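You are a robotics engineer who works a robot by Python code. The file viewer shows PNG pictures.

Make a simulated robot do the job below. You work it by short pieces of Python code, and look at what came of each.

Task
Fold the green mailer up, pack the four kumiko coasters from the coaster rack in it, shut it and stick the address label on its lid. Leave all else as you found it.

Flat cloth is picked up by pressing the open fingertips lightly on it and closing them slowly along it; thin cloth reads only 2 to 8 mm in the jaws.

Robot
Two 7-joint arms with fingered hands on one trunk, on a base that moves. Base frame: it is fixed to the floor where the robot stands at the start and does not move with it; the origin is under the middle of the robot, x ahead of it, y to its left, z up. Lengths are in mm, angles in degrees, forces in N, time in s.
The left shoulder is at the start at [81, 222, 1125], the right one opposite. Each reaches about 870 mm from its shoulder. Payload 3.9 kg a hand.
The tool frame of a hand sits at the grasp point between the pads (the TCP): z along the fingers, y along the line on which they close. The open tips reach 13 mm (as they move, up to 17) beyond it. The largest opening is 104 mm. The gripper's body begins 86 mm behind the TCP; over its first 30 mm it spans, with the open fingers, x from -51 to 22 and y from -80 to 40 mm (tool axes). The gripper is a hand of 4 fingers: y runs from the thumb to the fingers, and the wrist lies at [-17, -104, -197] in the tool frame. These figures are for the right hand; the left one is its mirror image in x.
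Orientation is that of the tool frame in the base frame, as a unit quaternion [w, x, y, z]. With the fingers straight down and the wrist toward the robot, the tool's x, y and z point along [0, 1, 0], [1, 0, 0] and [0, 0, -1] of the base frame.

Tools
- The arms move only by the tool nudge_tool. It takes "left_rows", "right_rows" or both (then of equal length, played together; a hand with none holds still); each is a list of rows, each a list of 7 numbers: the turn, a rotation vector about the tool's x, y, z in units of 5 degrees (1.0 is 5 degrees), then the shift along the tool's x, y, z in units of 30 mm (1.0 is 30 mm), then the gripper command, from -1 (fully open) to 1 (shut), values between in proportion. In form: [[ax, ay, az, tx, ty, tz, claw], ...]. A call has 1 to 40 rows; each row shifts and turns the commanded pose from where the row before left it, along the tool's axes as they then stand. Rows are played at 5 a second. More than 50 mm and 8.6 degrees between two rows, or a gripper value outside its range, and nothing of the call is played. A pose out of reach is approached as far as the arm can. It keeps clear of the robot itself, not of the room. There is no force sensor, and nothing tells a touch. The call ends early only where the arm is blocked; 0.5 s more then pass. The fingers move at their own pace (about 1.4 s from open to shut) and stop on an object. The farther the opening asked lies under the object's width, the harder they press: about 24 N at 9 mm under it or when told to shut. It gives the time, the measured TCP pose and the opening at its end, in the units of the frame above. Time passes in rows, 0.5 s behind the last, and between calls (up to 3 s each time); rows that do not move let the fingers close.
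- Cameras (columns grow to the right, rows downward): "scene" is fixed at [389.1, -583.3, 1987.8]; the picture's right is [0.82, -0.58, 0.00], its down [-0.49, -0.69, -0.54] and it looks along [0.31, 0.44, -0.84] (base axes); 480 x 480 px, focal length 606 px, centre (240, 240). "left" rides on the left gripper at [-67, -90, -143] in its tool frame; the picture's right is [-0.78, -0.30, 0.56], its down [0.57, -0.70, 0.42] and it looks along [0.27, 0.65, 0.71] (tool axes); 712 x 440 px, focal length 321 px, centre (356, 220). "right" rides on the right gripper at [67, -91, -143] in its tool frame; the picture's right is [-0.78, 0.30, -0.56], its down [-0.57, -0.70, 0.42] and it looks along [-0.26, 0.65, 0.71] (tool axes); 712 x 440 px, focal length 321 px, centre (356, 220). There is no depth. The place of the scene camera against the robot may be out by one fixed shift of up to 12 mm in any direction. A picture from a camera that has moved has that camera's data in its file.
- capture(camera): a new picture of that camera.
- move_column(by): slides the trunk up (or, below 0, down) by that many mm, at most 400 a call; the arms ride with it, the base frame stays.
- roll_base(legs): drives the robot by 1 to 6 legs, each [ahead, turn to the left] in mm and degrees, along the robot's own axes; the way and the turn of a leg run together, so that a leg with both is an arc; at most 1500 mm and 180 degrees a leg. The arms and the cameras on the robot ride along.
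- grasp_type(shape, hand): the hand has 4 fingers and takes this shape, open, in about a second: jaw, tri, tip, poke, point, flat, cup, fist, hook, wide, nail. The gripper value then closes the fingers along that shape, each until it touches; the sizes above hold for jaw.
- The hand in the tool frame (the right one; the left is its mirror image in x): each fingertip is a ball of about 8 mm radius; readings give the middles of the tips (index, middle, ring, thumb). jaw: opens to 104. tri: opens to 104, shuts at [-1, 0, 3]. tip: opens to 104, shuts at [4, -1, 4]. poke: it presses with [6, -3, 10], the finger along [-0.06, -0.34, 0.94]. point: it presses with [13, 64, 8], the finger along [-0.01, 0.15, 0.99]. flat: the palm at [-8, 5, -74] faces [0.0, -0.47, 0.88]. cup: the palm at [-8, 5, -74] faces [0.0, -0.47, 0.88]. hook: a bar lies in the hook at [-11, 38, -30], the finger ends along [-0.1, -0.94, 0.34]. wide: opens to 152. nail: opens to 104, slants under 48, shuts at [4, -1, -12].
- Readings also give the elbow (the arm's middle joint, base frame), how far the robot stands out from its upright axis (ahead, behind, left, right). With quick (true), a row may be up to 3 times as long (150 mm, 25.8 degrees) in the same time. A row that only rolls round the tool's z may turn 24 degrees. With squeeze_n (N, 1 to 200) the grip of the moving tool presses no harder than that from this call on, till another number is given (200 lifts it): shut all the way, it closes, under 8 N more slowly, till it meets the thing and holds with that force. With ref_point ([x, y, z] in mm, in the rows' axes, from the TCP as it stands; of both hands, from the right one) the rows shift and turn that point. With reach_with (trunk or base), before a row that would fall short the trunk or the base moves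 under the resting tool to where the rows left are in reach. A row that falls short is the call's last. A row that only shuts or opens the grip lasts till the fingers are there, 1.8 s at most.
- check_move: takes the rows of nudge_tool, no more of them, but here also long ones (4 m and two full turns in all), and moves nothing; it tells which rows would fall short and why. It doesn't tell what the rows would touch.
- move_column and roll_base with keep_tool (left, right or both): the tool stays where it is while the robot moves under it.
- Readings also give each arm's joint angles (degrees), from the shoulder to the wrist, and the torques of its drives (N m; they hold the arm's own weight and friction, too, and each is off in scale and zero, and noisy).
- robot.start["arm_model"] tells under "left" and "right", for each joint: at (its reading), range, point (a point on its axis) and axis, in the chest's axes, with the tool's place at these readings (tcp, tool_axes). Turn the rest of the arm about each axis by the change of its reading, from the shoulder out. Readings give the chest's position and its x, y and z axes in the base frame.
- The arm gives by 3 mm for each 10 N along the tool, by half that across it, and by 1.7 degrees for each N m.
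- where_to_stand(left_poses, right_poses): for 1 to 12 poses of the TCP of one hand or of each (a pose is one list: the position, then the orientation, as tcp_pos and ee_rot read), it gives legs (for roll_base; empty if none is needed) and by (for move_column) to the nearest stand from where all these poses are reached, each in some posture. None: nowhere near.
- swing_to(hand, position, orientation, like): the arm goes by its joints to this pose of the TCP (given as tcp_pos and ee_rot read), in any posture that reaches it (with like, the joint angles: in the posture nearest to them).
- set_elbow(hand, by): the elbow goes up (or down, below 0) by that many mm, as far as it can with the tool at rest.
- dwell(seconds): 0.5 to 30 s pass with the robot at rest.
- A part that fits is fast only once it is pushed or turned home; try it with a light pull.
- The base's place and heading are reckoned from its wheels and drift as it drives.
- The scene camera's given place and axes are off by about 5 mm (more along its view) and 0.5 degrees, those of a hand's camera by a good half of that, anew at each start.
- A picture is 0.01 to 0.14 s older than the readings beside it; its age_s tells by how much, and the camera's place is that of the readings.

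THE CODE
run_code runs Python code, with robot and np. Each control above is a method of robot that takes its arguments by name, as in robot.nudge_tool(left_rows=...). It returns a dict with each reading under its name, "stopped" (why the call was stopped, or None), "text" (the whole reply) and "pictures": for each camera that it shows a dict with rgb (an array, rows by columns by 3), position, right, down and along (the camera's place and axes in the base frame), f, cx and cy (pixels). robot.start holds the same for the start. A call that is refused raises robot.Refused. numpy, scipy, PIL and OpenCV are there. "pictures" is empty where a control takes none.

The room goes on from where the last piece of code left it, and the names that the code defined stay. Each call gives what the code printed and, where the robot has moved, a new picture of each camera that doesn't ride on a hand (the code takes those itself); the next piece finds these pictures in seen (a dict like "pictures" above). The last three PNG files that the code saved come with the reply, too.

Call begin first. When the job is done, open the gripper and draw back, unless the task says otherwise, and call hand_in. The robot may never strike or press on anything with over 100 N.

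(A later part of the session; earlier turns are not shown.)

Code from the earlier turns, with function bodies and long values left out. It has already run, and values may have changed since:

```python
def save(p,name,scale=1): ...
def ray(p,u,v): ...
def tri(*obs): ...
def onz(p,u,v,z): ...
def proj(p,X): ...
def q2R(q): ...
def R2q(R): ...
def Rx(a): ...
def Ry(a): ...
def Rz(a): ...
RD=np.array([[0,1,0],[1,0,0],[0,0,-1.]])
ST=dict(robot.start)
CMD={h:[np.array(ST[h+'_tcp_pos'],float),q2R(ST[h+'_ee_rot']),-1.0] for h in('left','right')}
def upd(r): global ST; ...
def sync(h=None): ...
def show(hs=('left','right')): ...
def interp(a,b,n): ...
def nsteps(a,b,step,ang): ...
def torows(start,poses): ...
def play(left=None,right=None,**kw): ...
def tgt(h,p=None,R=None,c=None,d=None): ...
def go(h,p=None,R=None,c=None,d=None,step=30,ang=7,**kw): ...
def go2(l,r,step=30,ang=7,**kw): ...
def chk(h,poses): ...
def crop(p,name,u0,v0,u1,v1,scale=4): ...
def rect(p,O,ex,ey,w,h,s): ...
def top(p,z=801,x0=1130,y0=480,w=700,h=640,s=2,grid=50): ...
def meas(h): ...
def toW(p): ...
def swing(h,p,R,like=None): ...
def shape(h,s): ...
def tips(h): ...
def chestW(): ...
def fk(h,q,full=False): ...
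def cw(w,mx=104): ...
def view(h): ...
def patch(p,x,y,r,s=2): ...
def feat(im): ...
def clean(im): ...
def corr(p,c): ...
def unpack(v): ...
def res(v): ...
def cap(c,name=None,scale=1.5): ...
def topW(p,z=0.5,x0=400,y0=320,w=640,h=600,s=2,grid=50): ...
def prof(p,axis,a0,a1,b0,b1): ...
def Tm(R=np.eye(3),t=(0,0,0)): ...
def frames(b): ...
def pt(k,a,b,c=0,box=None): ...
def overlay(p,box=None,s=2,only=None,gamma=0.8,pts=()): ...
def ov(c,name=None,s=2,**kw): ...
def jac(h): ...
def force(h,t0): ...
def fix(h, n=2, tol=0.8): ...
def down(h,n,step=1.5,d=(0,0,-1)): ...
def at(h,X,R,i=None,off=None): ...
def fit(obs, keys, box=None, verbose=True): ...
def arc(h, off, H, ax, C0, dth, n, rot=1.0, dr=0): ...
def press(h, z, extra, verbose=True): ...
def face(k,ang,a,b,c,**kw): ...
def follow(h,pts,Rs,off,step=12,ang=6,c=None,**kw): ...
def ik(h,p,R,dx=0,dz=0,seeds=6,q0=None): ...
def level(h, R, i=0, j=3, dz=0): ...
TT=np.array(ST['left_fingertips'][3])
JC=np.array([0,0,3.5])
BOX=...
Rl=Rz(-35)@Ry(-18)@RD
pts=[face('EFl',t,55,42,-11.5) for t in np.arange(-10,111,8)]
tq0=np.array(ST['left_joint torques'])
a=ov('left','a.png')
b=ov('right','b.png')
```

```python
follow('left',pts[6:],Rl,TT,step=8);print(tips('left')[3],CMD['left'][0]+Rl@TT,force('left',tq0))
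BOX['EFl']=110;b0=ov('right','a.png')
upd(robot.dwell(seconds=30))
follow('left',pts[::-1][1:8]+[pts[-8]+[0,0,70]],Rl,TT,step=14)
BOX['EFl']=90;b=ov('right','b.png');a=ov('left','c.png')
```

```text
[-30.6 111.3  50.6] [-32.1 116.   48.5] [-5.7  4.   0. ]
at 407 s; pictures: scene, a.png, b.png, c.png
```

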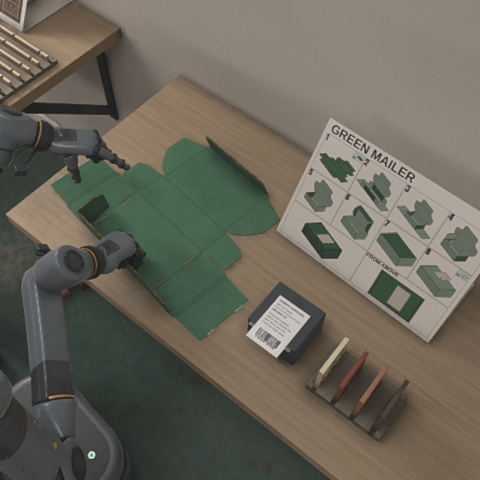

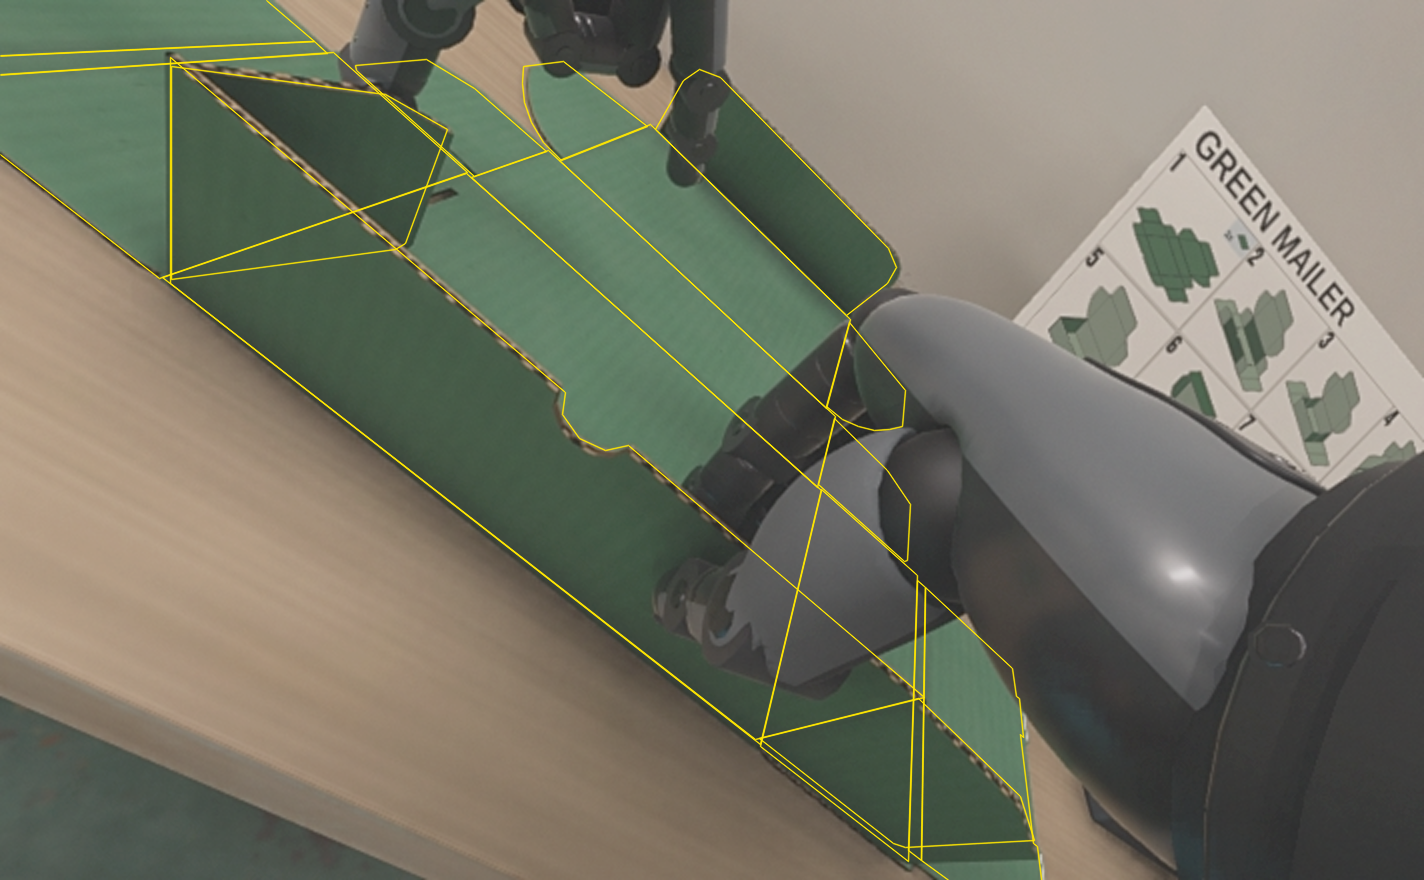

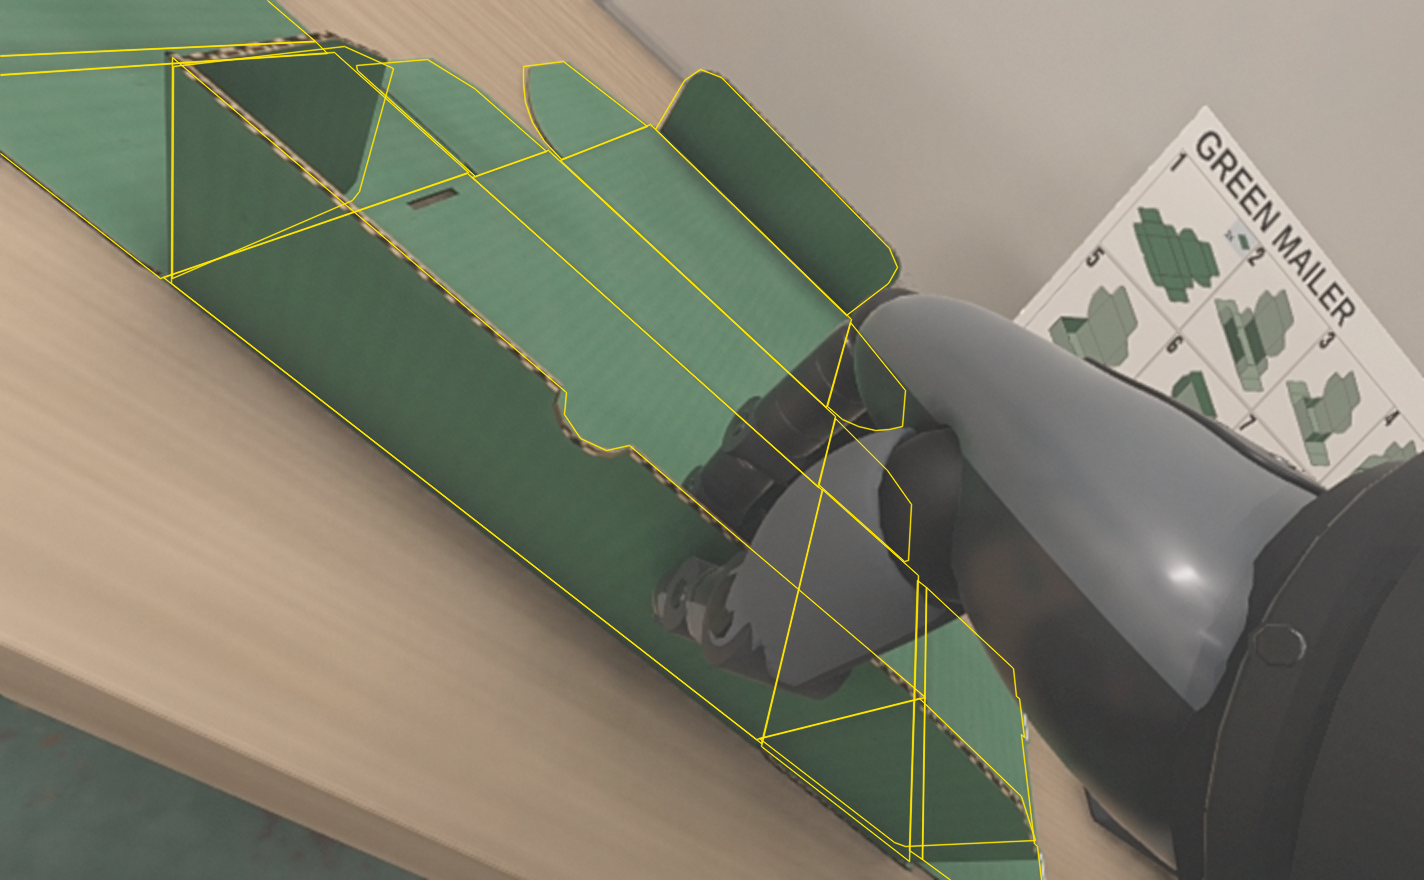

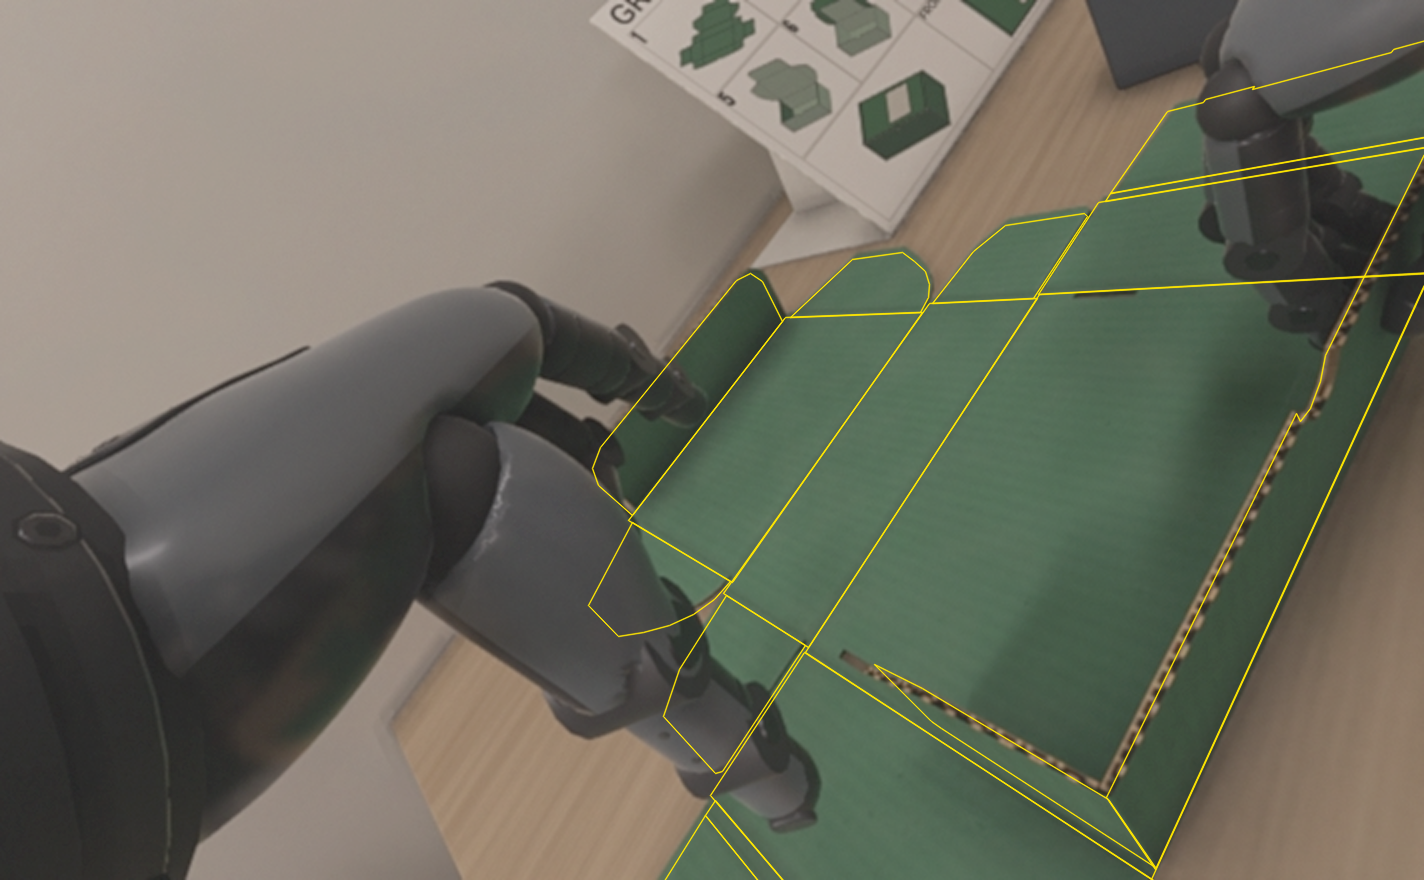

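```python
BOX['EFl']=88
go('right',d=[0,0,13],step=4);go('right',c=cw(55));go('right');sync('right')
go('right',d=[0,0,70]);go('right',p=[-60,-190,170],R=Rz(35)@Ry(-10)@RD)
a=ov('left','a.png');b=ov('right','b.png')
```

```text
at 413 s; pictures: scene, a.png, b.png
```

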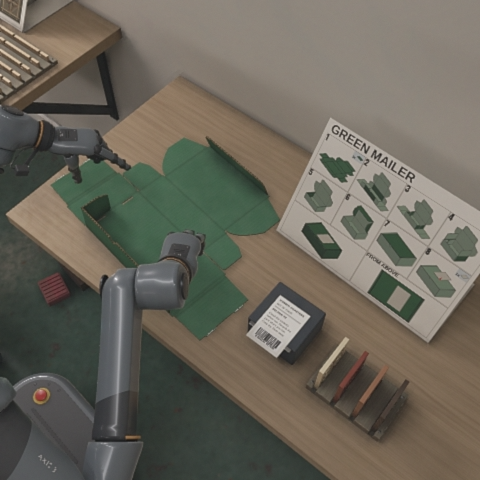

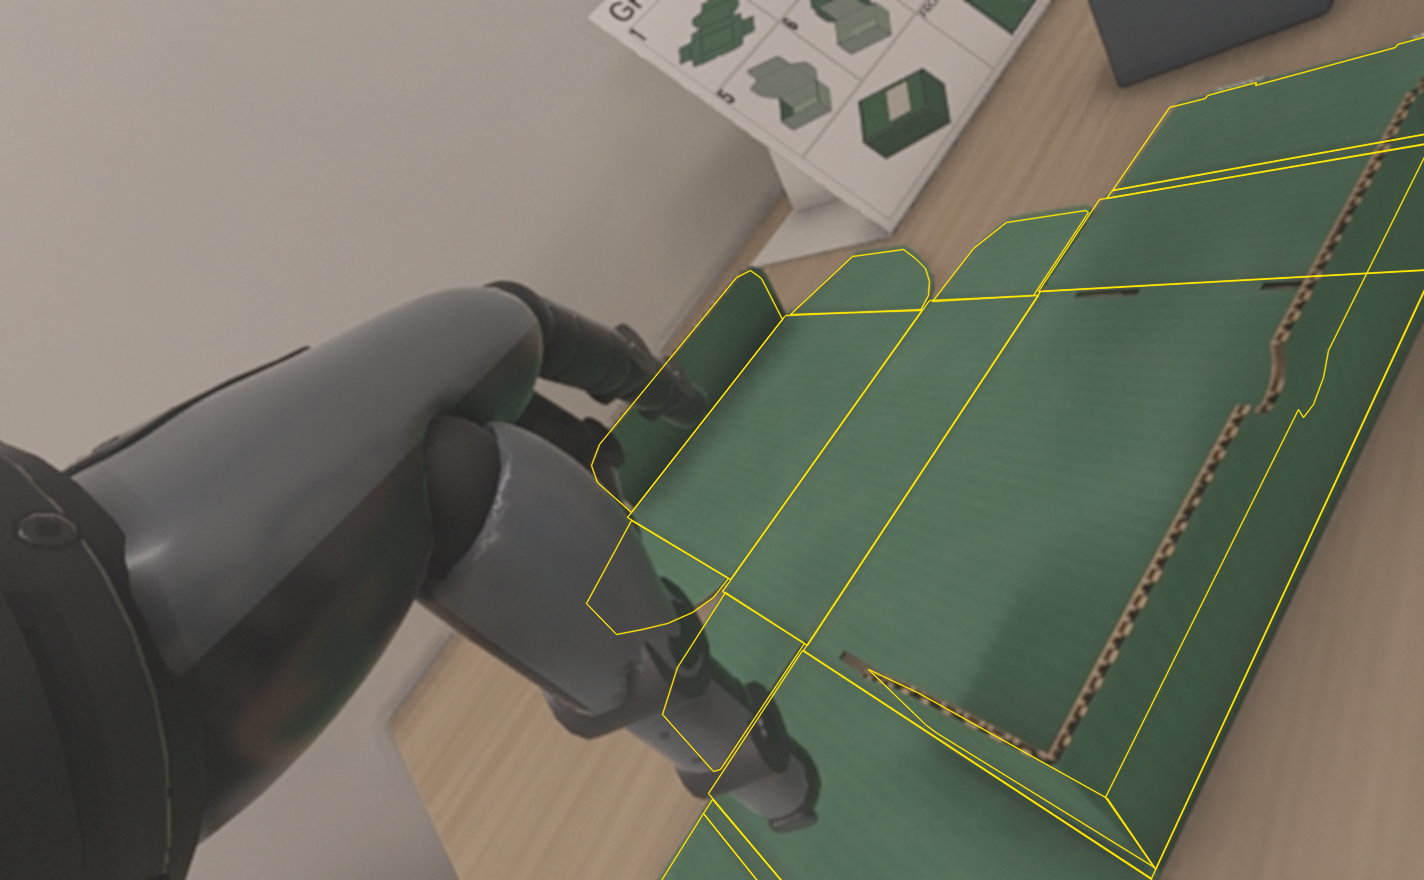

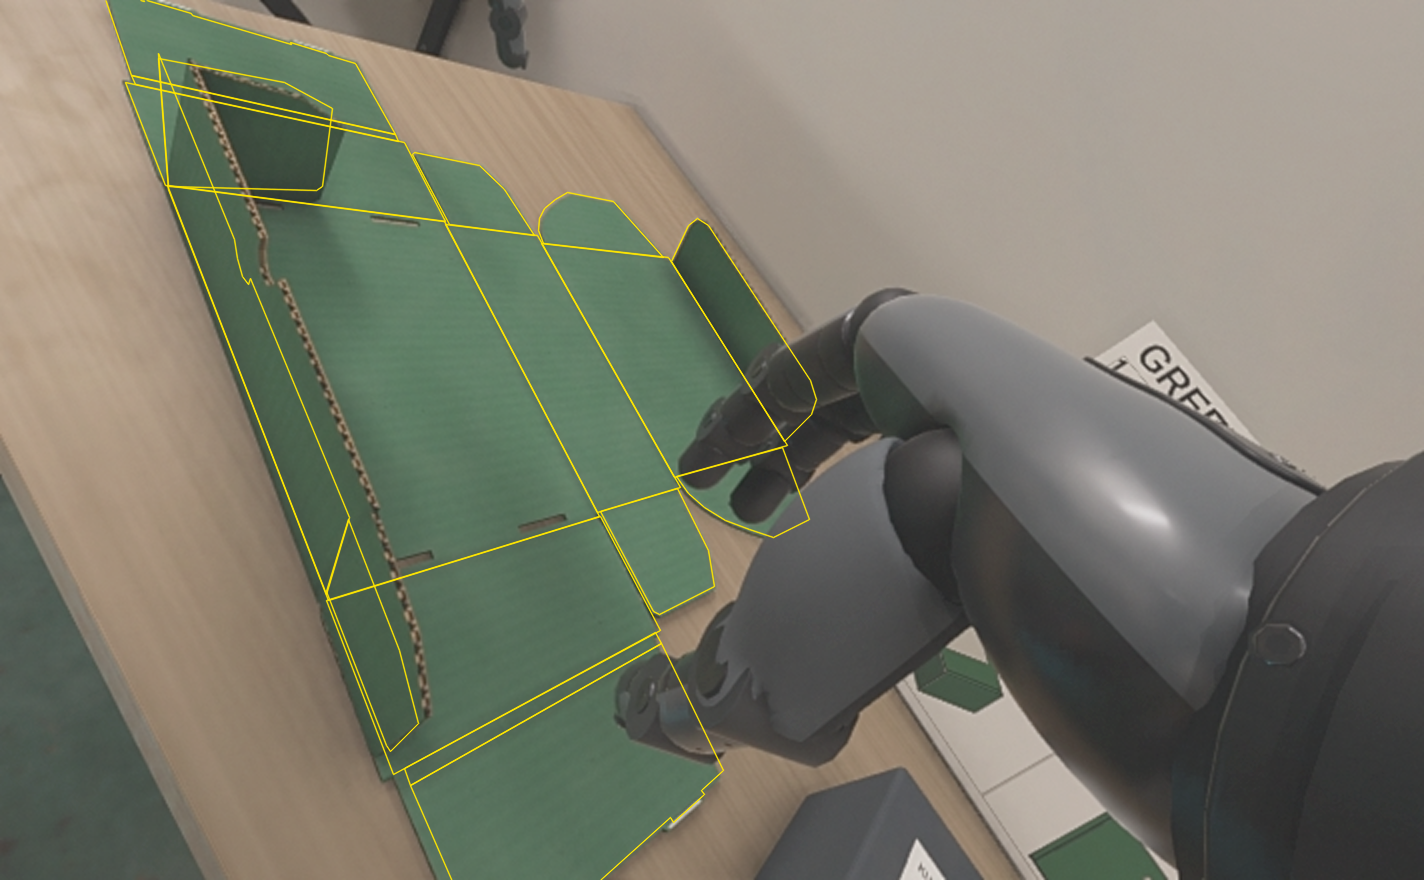

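```python
BOX=fit([(a,1244/2,406/2,'F',76.5,-10),(a,1277/2,345/2,'F',76.5,10),(a,1052/2,758/2,'F',76.5,-118),(b,284/2,281/2,'F',76.5,10),(b,193/2,62/2,'F',76.5,-118),(b,344/2,130/2,'EFl',72,58.5),(b,542/2,522/2,'floor',40.5,-114,.7),(b,395/2,220/2,'floor',40.5,114,.7),(a,1107/2,293/2,'floor',40.5,-114,.7)],['x','y','yaw','F','EFl'])
go('left',d=[0,0,40]);shape('left','jaw');shape('right','tip');go('right');TTr=np.array(ST['right_fingertips'][3])
def grip_front(h,yl,r=57,tilt=-5):
    g=1 if h=='left' else -1
    R=Rz(BOX['yaw']-g*5)@Ry(tilt)@RD;G=pt('F',r,-yl)
    sync(h);go(h,p=G+[0,0,75]-R@JC,R=R,c=cw(50));go(h,p=G-R@JC,step=15);fix(h)
    go(h,c=1.0,squeeze_n=24);go(h);print(ST[h+'_gripper_width'],ST[h+'_fingertips']);sync(h);return R
grip_front('left',45)
tq0=np.array(ST['left_joint torques'])
go('left',d=[0,0,-10],step=3)
dx=np.radians(84-BOX['F'])*54
go('left',d=[dx,0,-2],R=Ry(-6)@CMD['left'][1],step=3,ang=3);print(force('left',tq0));BOX['F']=84
b=ov('right','b.png')
```

```text
{'x': -11.3, 'y': 4.2, 'yaw': -2.3, 'F': 92.7, 'EFl': 86.0} res [ 0.5 -2.  -1.1  0.8 -0.1  1.5  0.1 -0.3 -0.1  0.2 -0.2  0.1  0.5  1.1  0.2  1.5  0.3  0.5]
0.2 [[-7.5, 4.9, 4.3], [11.0, 4.0, 3.1], [30.4, 2.6, 0.9], [-0.1, -8.9, 1.5]]
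[ 2.4  5.6 20.9]
at 426 s; pictures: scene, b.png
```

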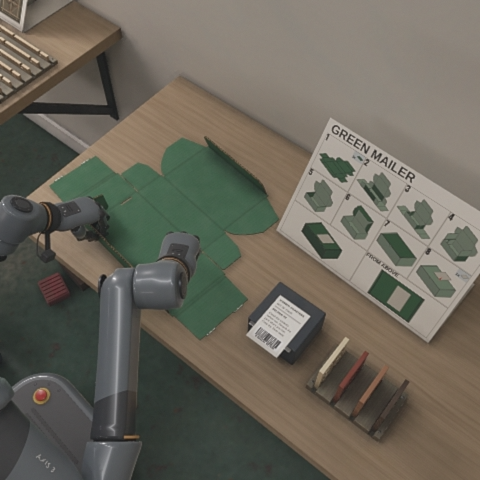

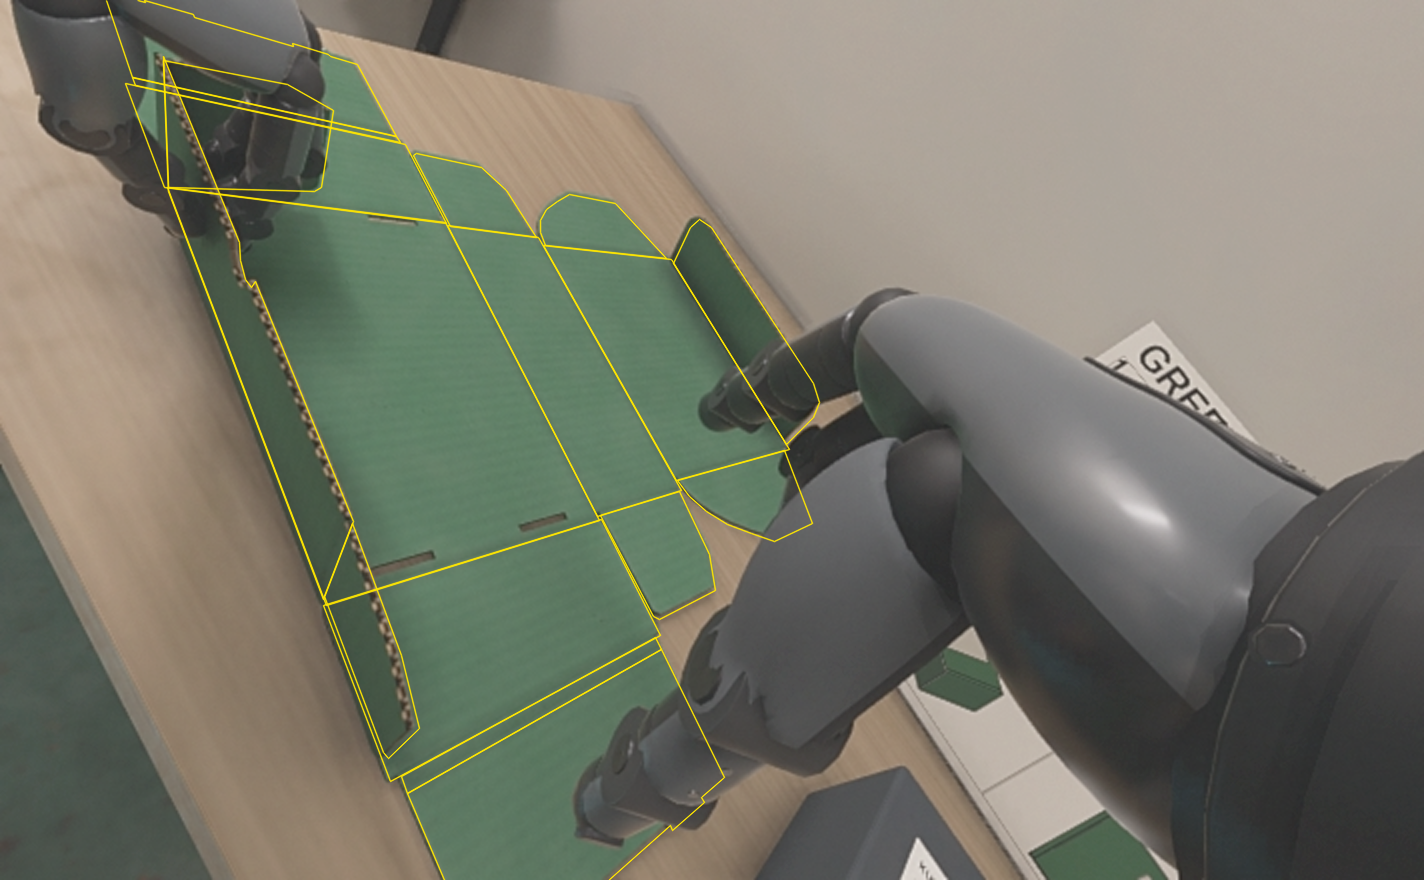

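```python
BOX['F']=83
Rr=Rz(35)@Ry(-18)@RD
pts=[face('EFr',t,55,-42,-11.5) for t in list(np.arange(-12,105,8))+[107]]
sync('right');follow('right',[pts[0]+[0,-10,80],pts[0]],Rr,TTr,step=22)
follow('right',pts[1:6],Rr,TTr,step=8);print(tips('right')[3],CMD['right'][0]+Rr@TTr)
BOX['EFr']=28;b=ov('right','a.png')
e=np.linalg.norm(tips('right')[3]-(CMD['right'][0]+Rr@TTr))
if e<8:
    follow('right',pts[6:],Rr,TTr,step=8);print(tips('right')[3],CMD['right'][0]+Rr@TTr)
    BOX['EFr']=107;a=ov('left','b.png')
    upd(robot.dwell(seconds=20))
    follow('right',pts[::-1][1:8]+[pts[-8]+[0,0,70]],Rr,TTr,step=14)
    BOX['EFr']=86;b=ov('right','c.png')
```

```text
[ -83.  -163.7   40.8] [ -84.3 -164.8   43.1]
[ -36.9 -105.4   49.1] [ -42.  -107.4   48. ]
at 460 s; pictures: scene, a.png, b.png, c.png
```

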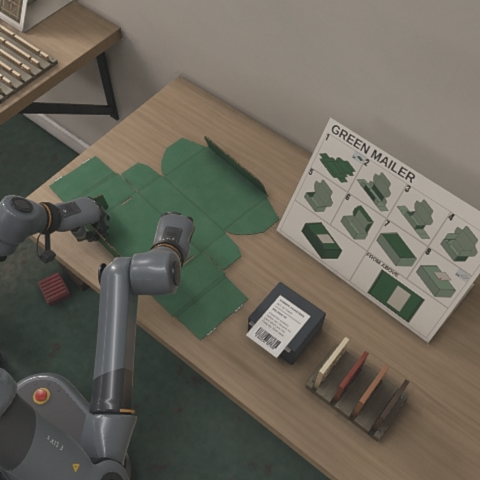

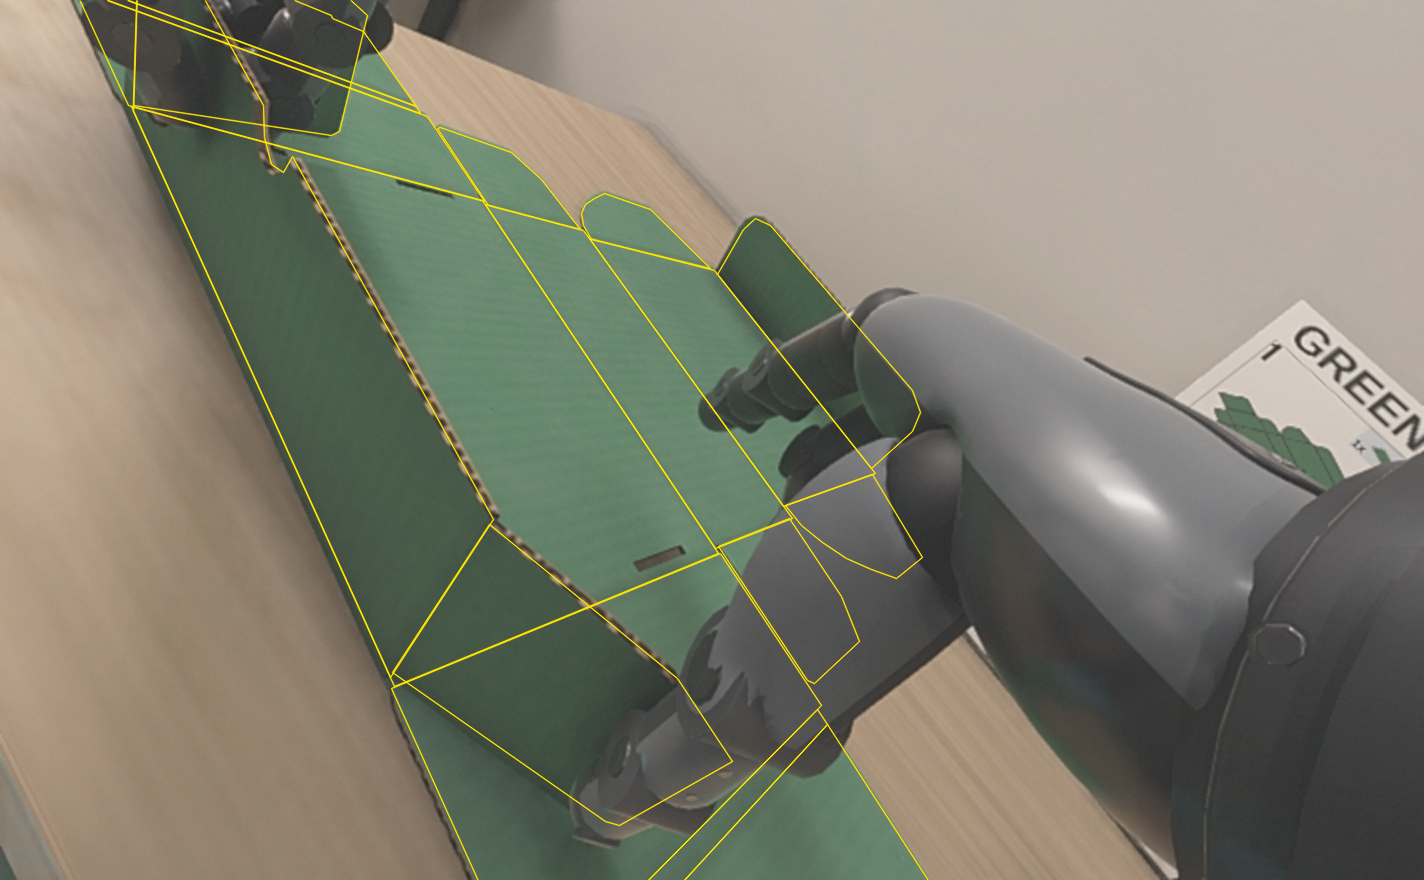

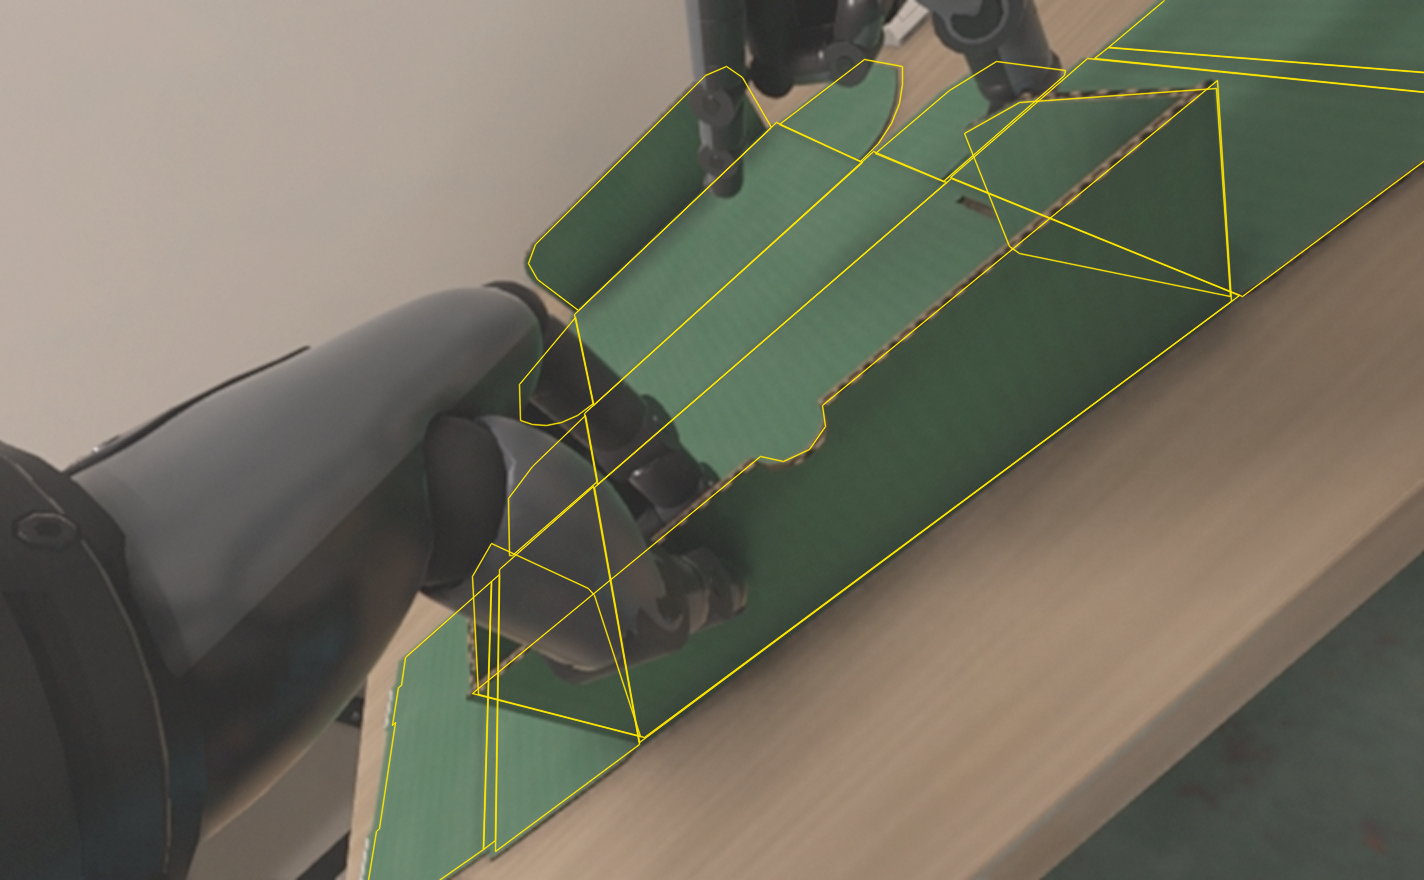

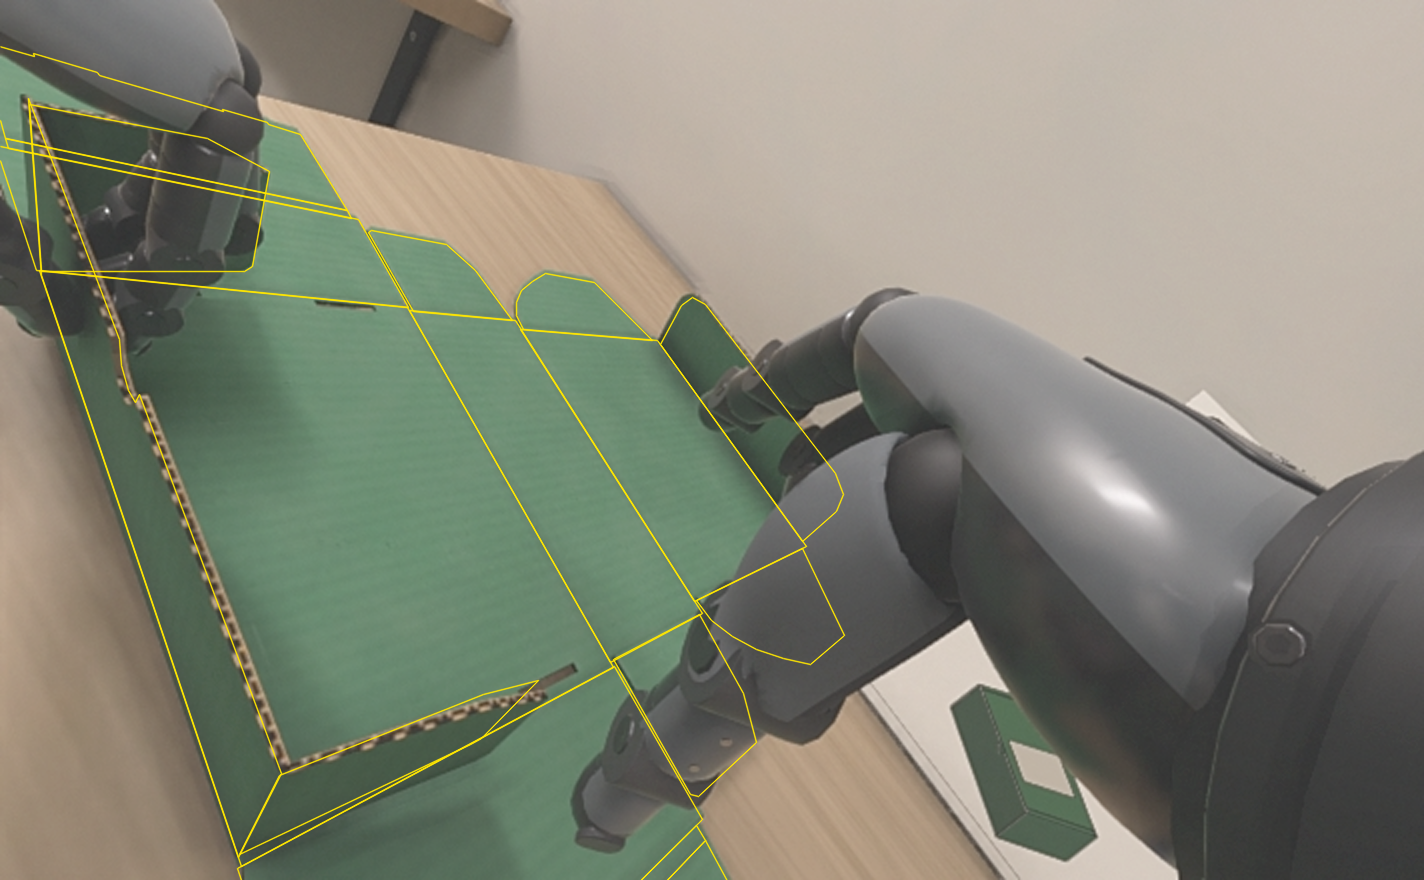

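```python
BOX['EFr']=82
go('left',d=[4,0,12],step=4);go('left',c=cw(45));go('left');sync();go('left',d=[0,0,70]);BOX['F']=92.5
go2(tgt('left',[60,170,170],Rz(-15)@Ry(-15)@RD),tgt('right',[-10,-120,190],Rz(70)@RD,cw(60)))
r=upd(robot.move_column(by=-100));sync()
def tuckpose(B,rt=24,yl=70,dR=0,lag=0):
    b=dict(BOX,B=B);G=pt('T',rt,yl,box=b);H=pt('B',0,yl,box=b);G=G+(G-H)/np.linalg.norm(G-H)*dR
    R=Rz(BOX['yaw']-4)@Ry(-(BOX['T']-90)-B+lag)@RD
    return [G-R@JC,R]
print(chestW()[0])
for B,lag in[(0,0),(30,0),(60,8),(90,22),(112,35)]:
    p,R=tuckpose(B,lag=lag);print(B,p,ik('left',p,R,seeds=2))
a=ov('left','a.png');b=ov('right','b.png')
```

```text
[-537.8    0.7  342.9]
0 [286.1  62.4  25.6] (0.0, array([ 65.5,  22.4, -74.4,  46.9,  24. , -32.1,  67.4]), 44.9)
30 [243.9  64.2 131.2] (0.0, array([ 50.1,  36. , -62.1,  74.4, -34.5, -39.1, 103.2]), 59.0)
60 [154.6  67.8 202. ] (0.0, array([ 50.4,  49.6, -73.1,  94.1, -56.5, -60.6, 123.4]), 48.6)
90 [ 41.8  72.4 219. ] (0.0, array([ 45.2,  54.8, -79.5, 106.7, -74.2, -80.4, 125.6]), 34.6)
112 [-38.6  75.6 194. ] (0.0, array([ 31.4,  52.4, -75.8, 108. , -93.7, -86.7, 125.3]), 28.3)
at 469 s; pictures: scene, a.png, b.png
```

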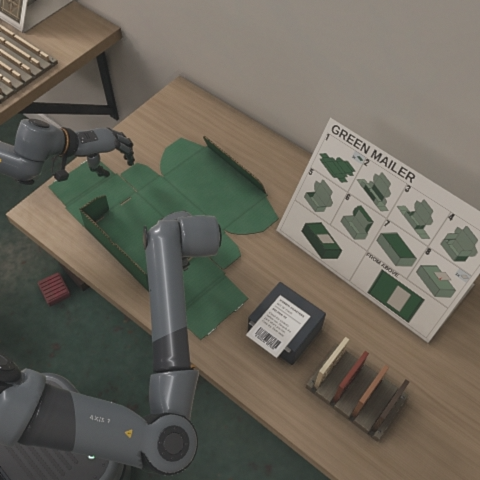

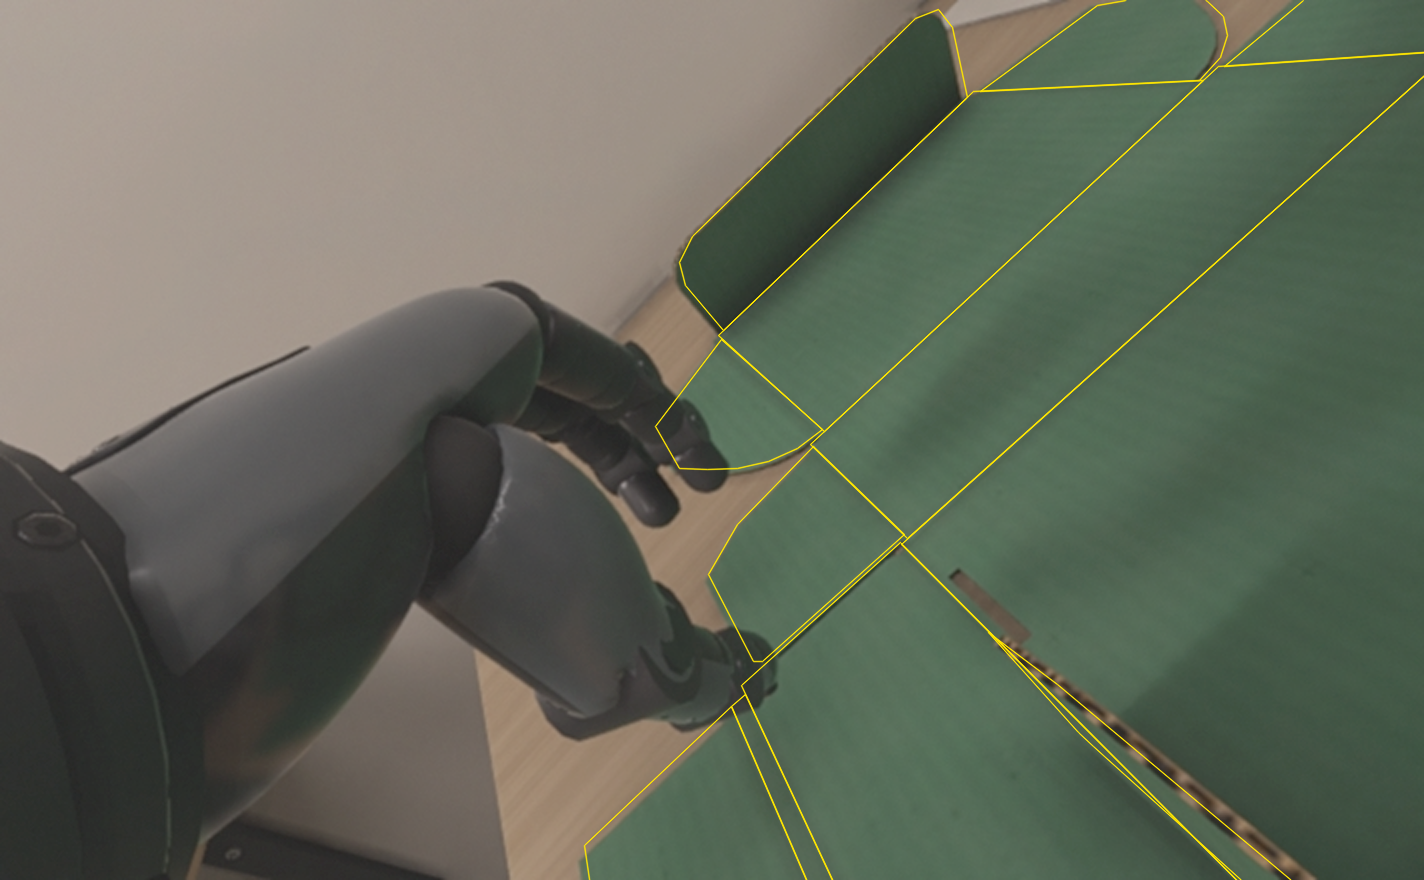

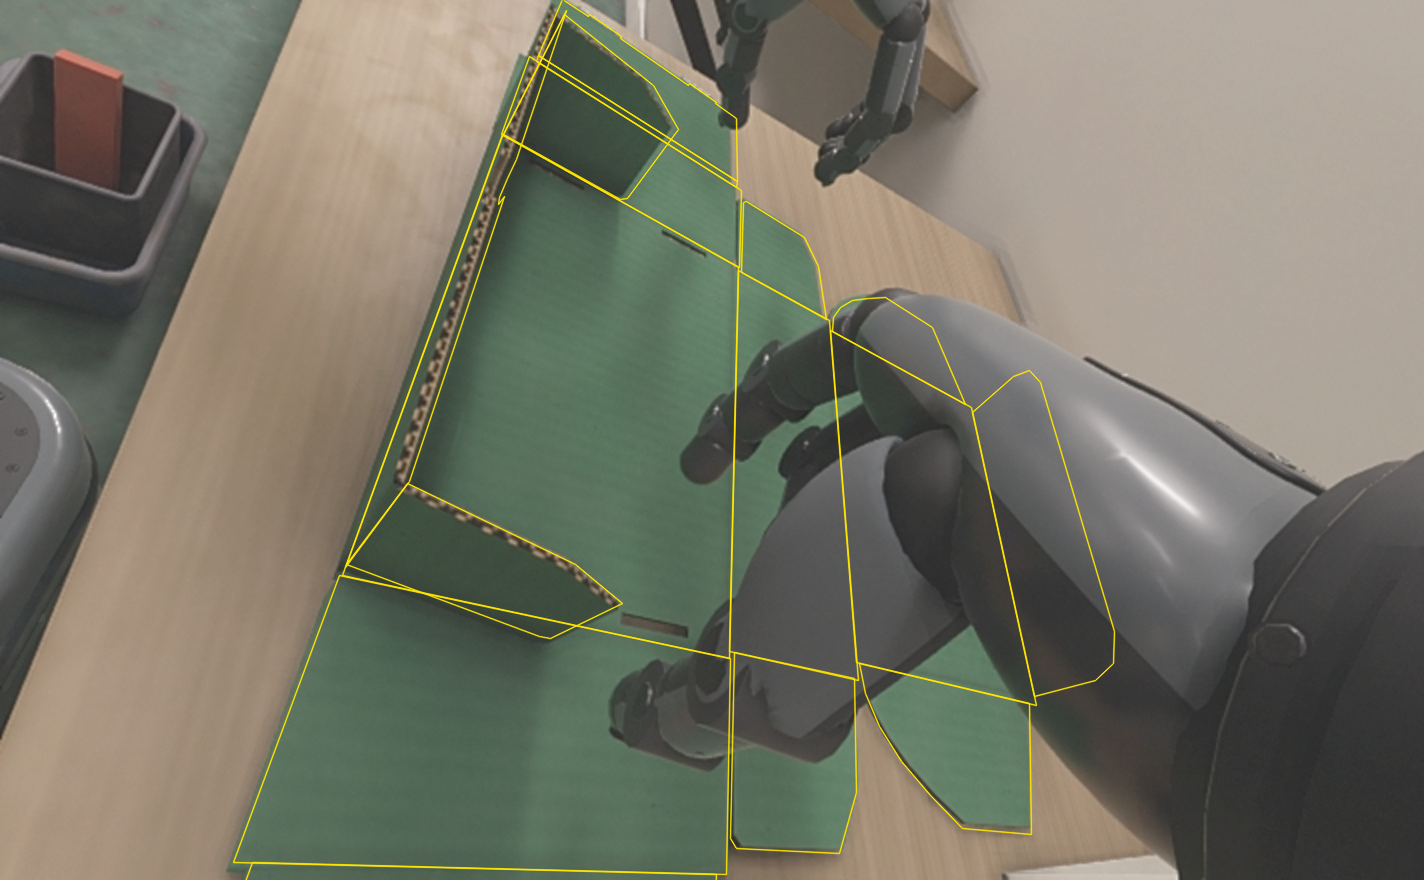

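```python
BOX.update(F=91.5,x=-11.8,y=4.8,yaw=-2.1)
go('right',c=cw(70));go('right');mid=(np.array(ST['right_fingertips'][0])+np.array(ST['right_fingertips'][3]))/2
Rr=level('right',Ry(-26)@Rz(82)@RD,dz=-1.5)
go('right',p=np.array([14,2,100])-Rr@mid,R=Rr,step=25);go('right',p=np.array([14,2,32])-Rr@mid,step=15);fix('right')
press('right',(np.array([0,0,10])-Rr@mid)[2],17)
p,R=tuckpose(0,26,50,lag=5)
go('left',p=p-R[:,2]*70,R=R,c=cw(30));show(['left'])
a=ov('left','a.png');b=ov('right','b.png')
```

```text
right press meas [15.8  5.9 17.5] F [13.5 11.4 17.7] tipz [12.7 69.4 84.2 13.2]
left p [269.   47.8  94.7] err [ 0.8  2.  -1. ] rerr [ 0.2 -0.2  0.3] w 29.9 q [ 70.9  27.1 -70.9  58.1  36.2 -45.5  58.9]
t 479.0 stopped None
at 479 s; pictures: scene, a.png, b.png
```

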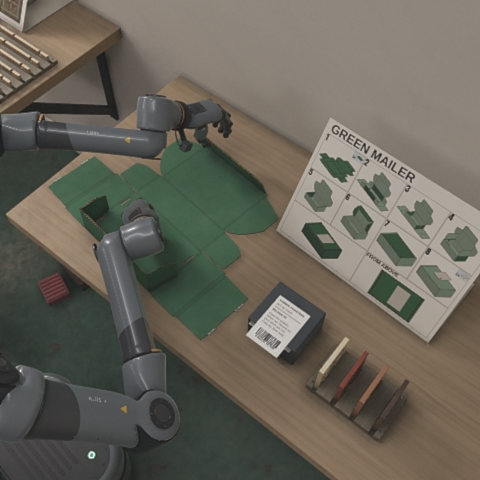

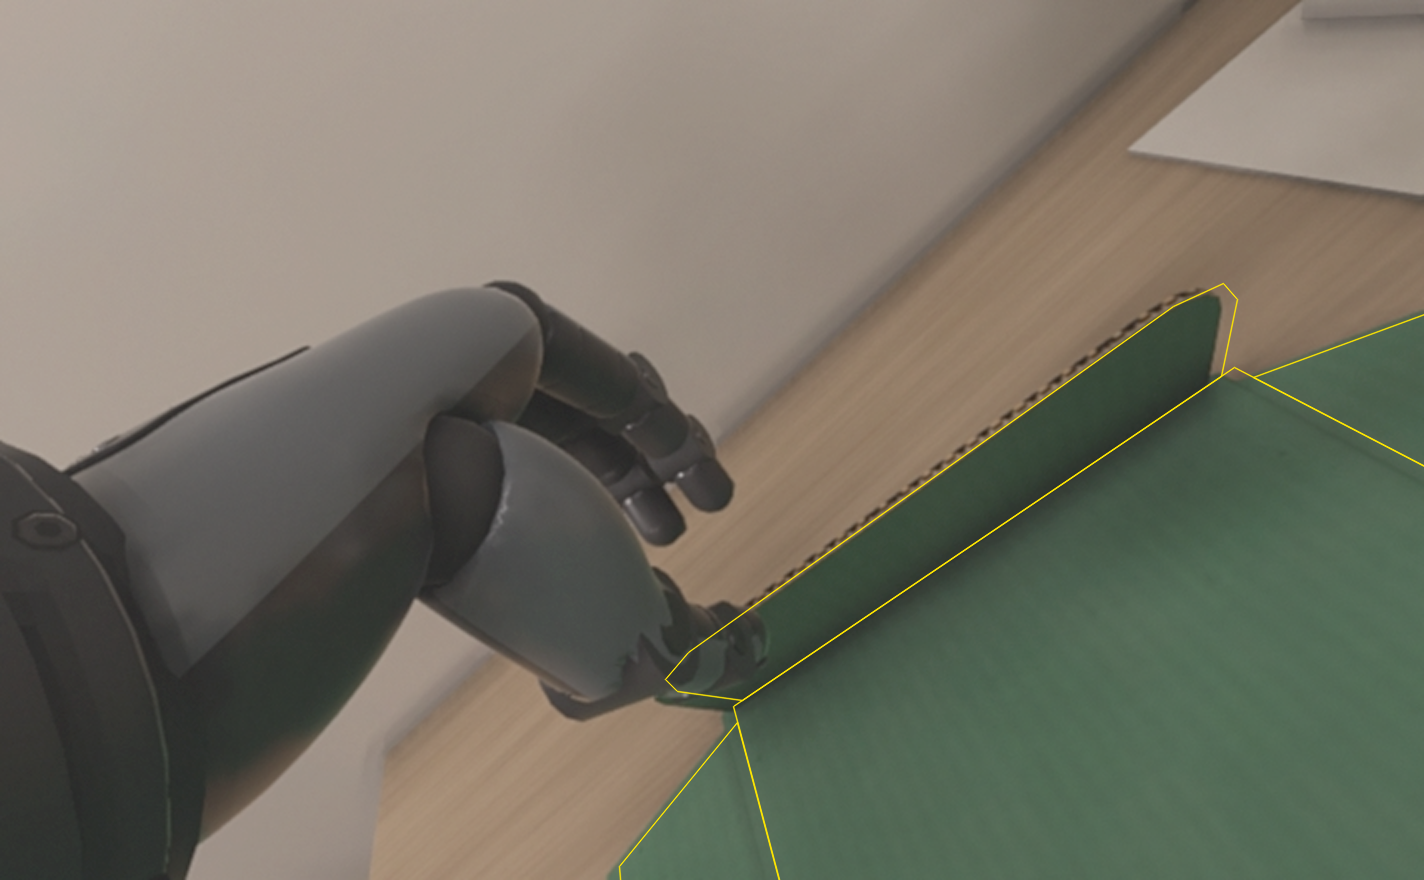

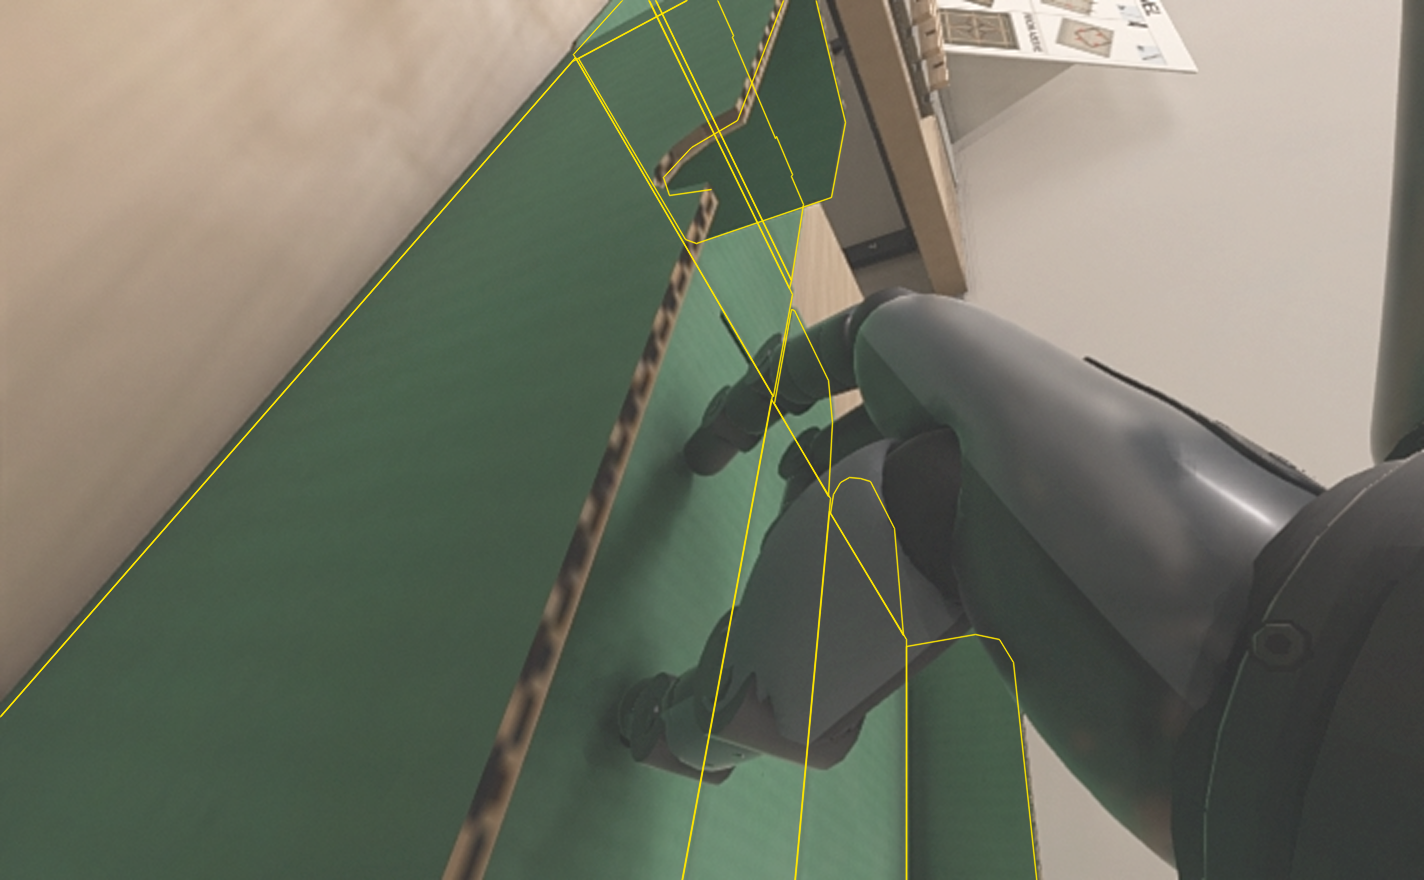

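```python
BOX.update(y=5.5,yaw=-1.3)
p,R=tuckpose(0,26,50,lag=5);sync('left')
go('left',p=p,R=R,step=12);fix('left');go('left',c=1.0,squeeze_n=24);go('left');print(ST['left_gripper_width'],ST['left_fingertips'])
tq0=np.array(ST['left_joint torques'])
def liftseq(B0,B1,f):
    return [f(B)+[1.0] for B in np.linspace(B0,B1,int(abs(B1-B0)/4)+2)[1:]]
fl=lambda B: tuckpose(B,26,50,dR=min(3,B/8),lag=5+max(0,B-40)*0.35)
play(left=liftseq(0,30,fl));show()
BOX['B']=30;a=ov('left','a.png');s=ov('scene','b.png',s=3)
```

```text
0.1 [[-7.4, 7.1, 3.8], [10.7, 7.1, 3.1], [29.4, 5.0, 0.4], [-0.3, -6.9, 2.2]]
left p [240.8  50.1 133.5] err [-2.2  0.2 -1. ] rerr [ 0.1 -0.3  0. ] w 0.1 q [ 53.6  34.7 -64.6  75.4 -23.1 -42.7  95.8]
right p [15.8  6.1 17.3] err [-0.6  3.3 18.8] rerr [ 0.9 -1.3 -0.1] w 63.7 q [ 31.5  37.8 -50.6 112.4  40.2 -50.5 -25.6]
t 484.5 stopped None
at 485 s; pictures: scene, a.png, b.png
```

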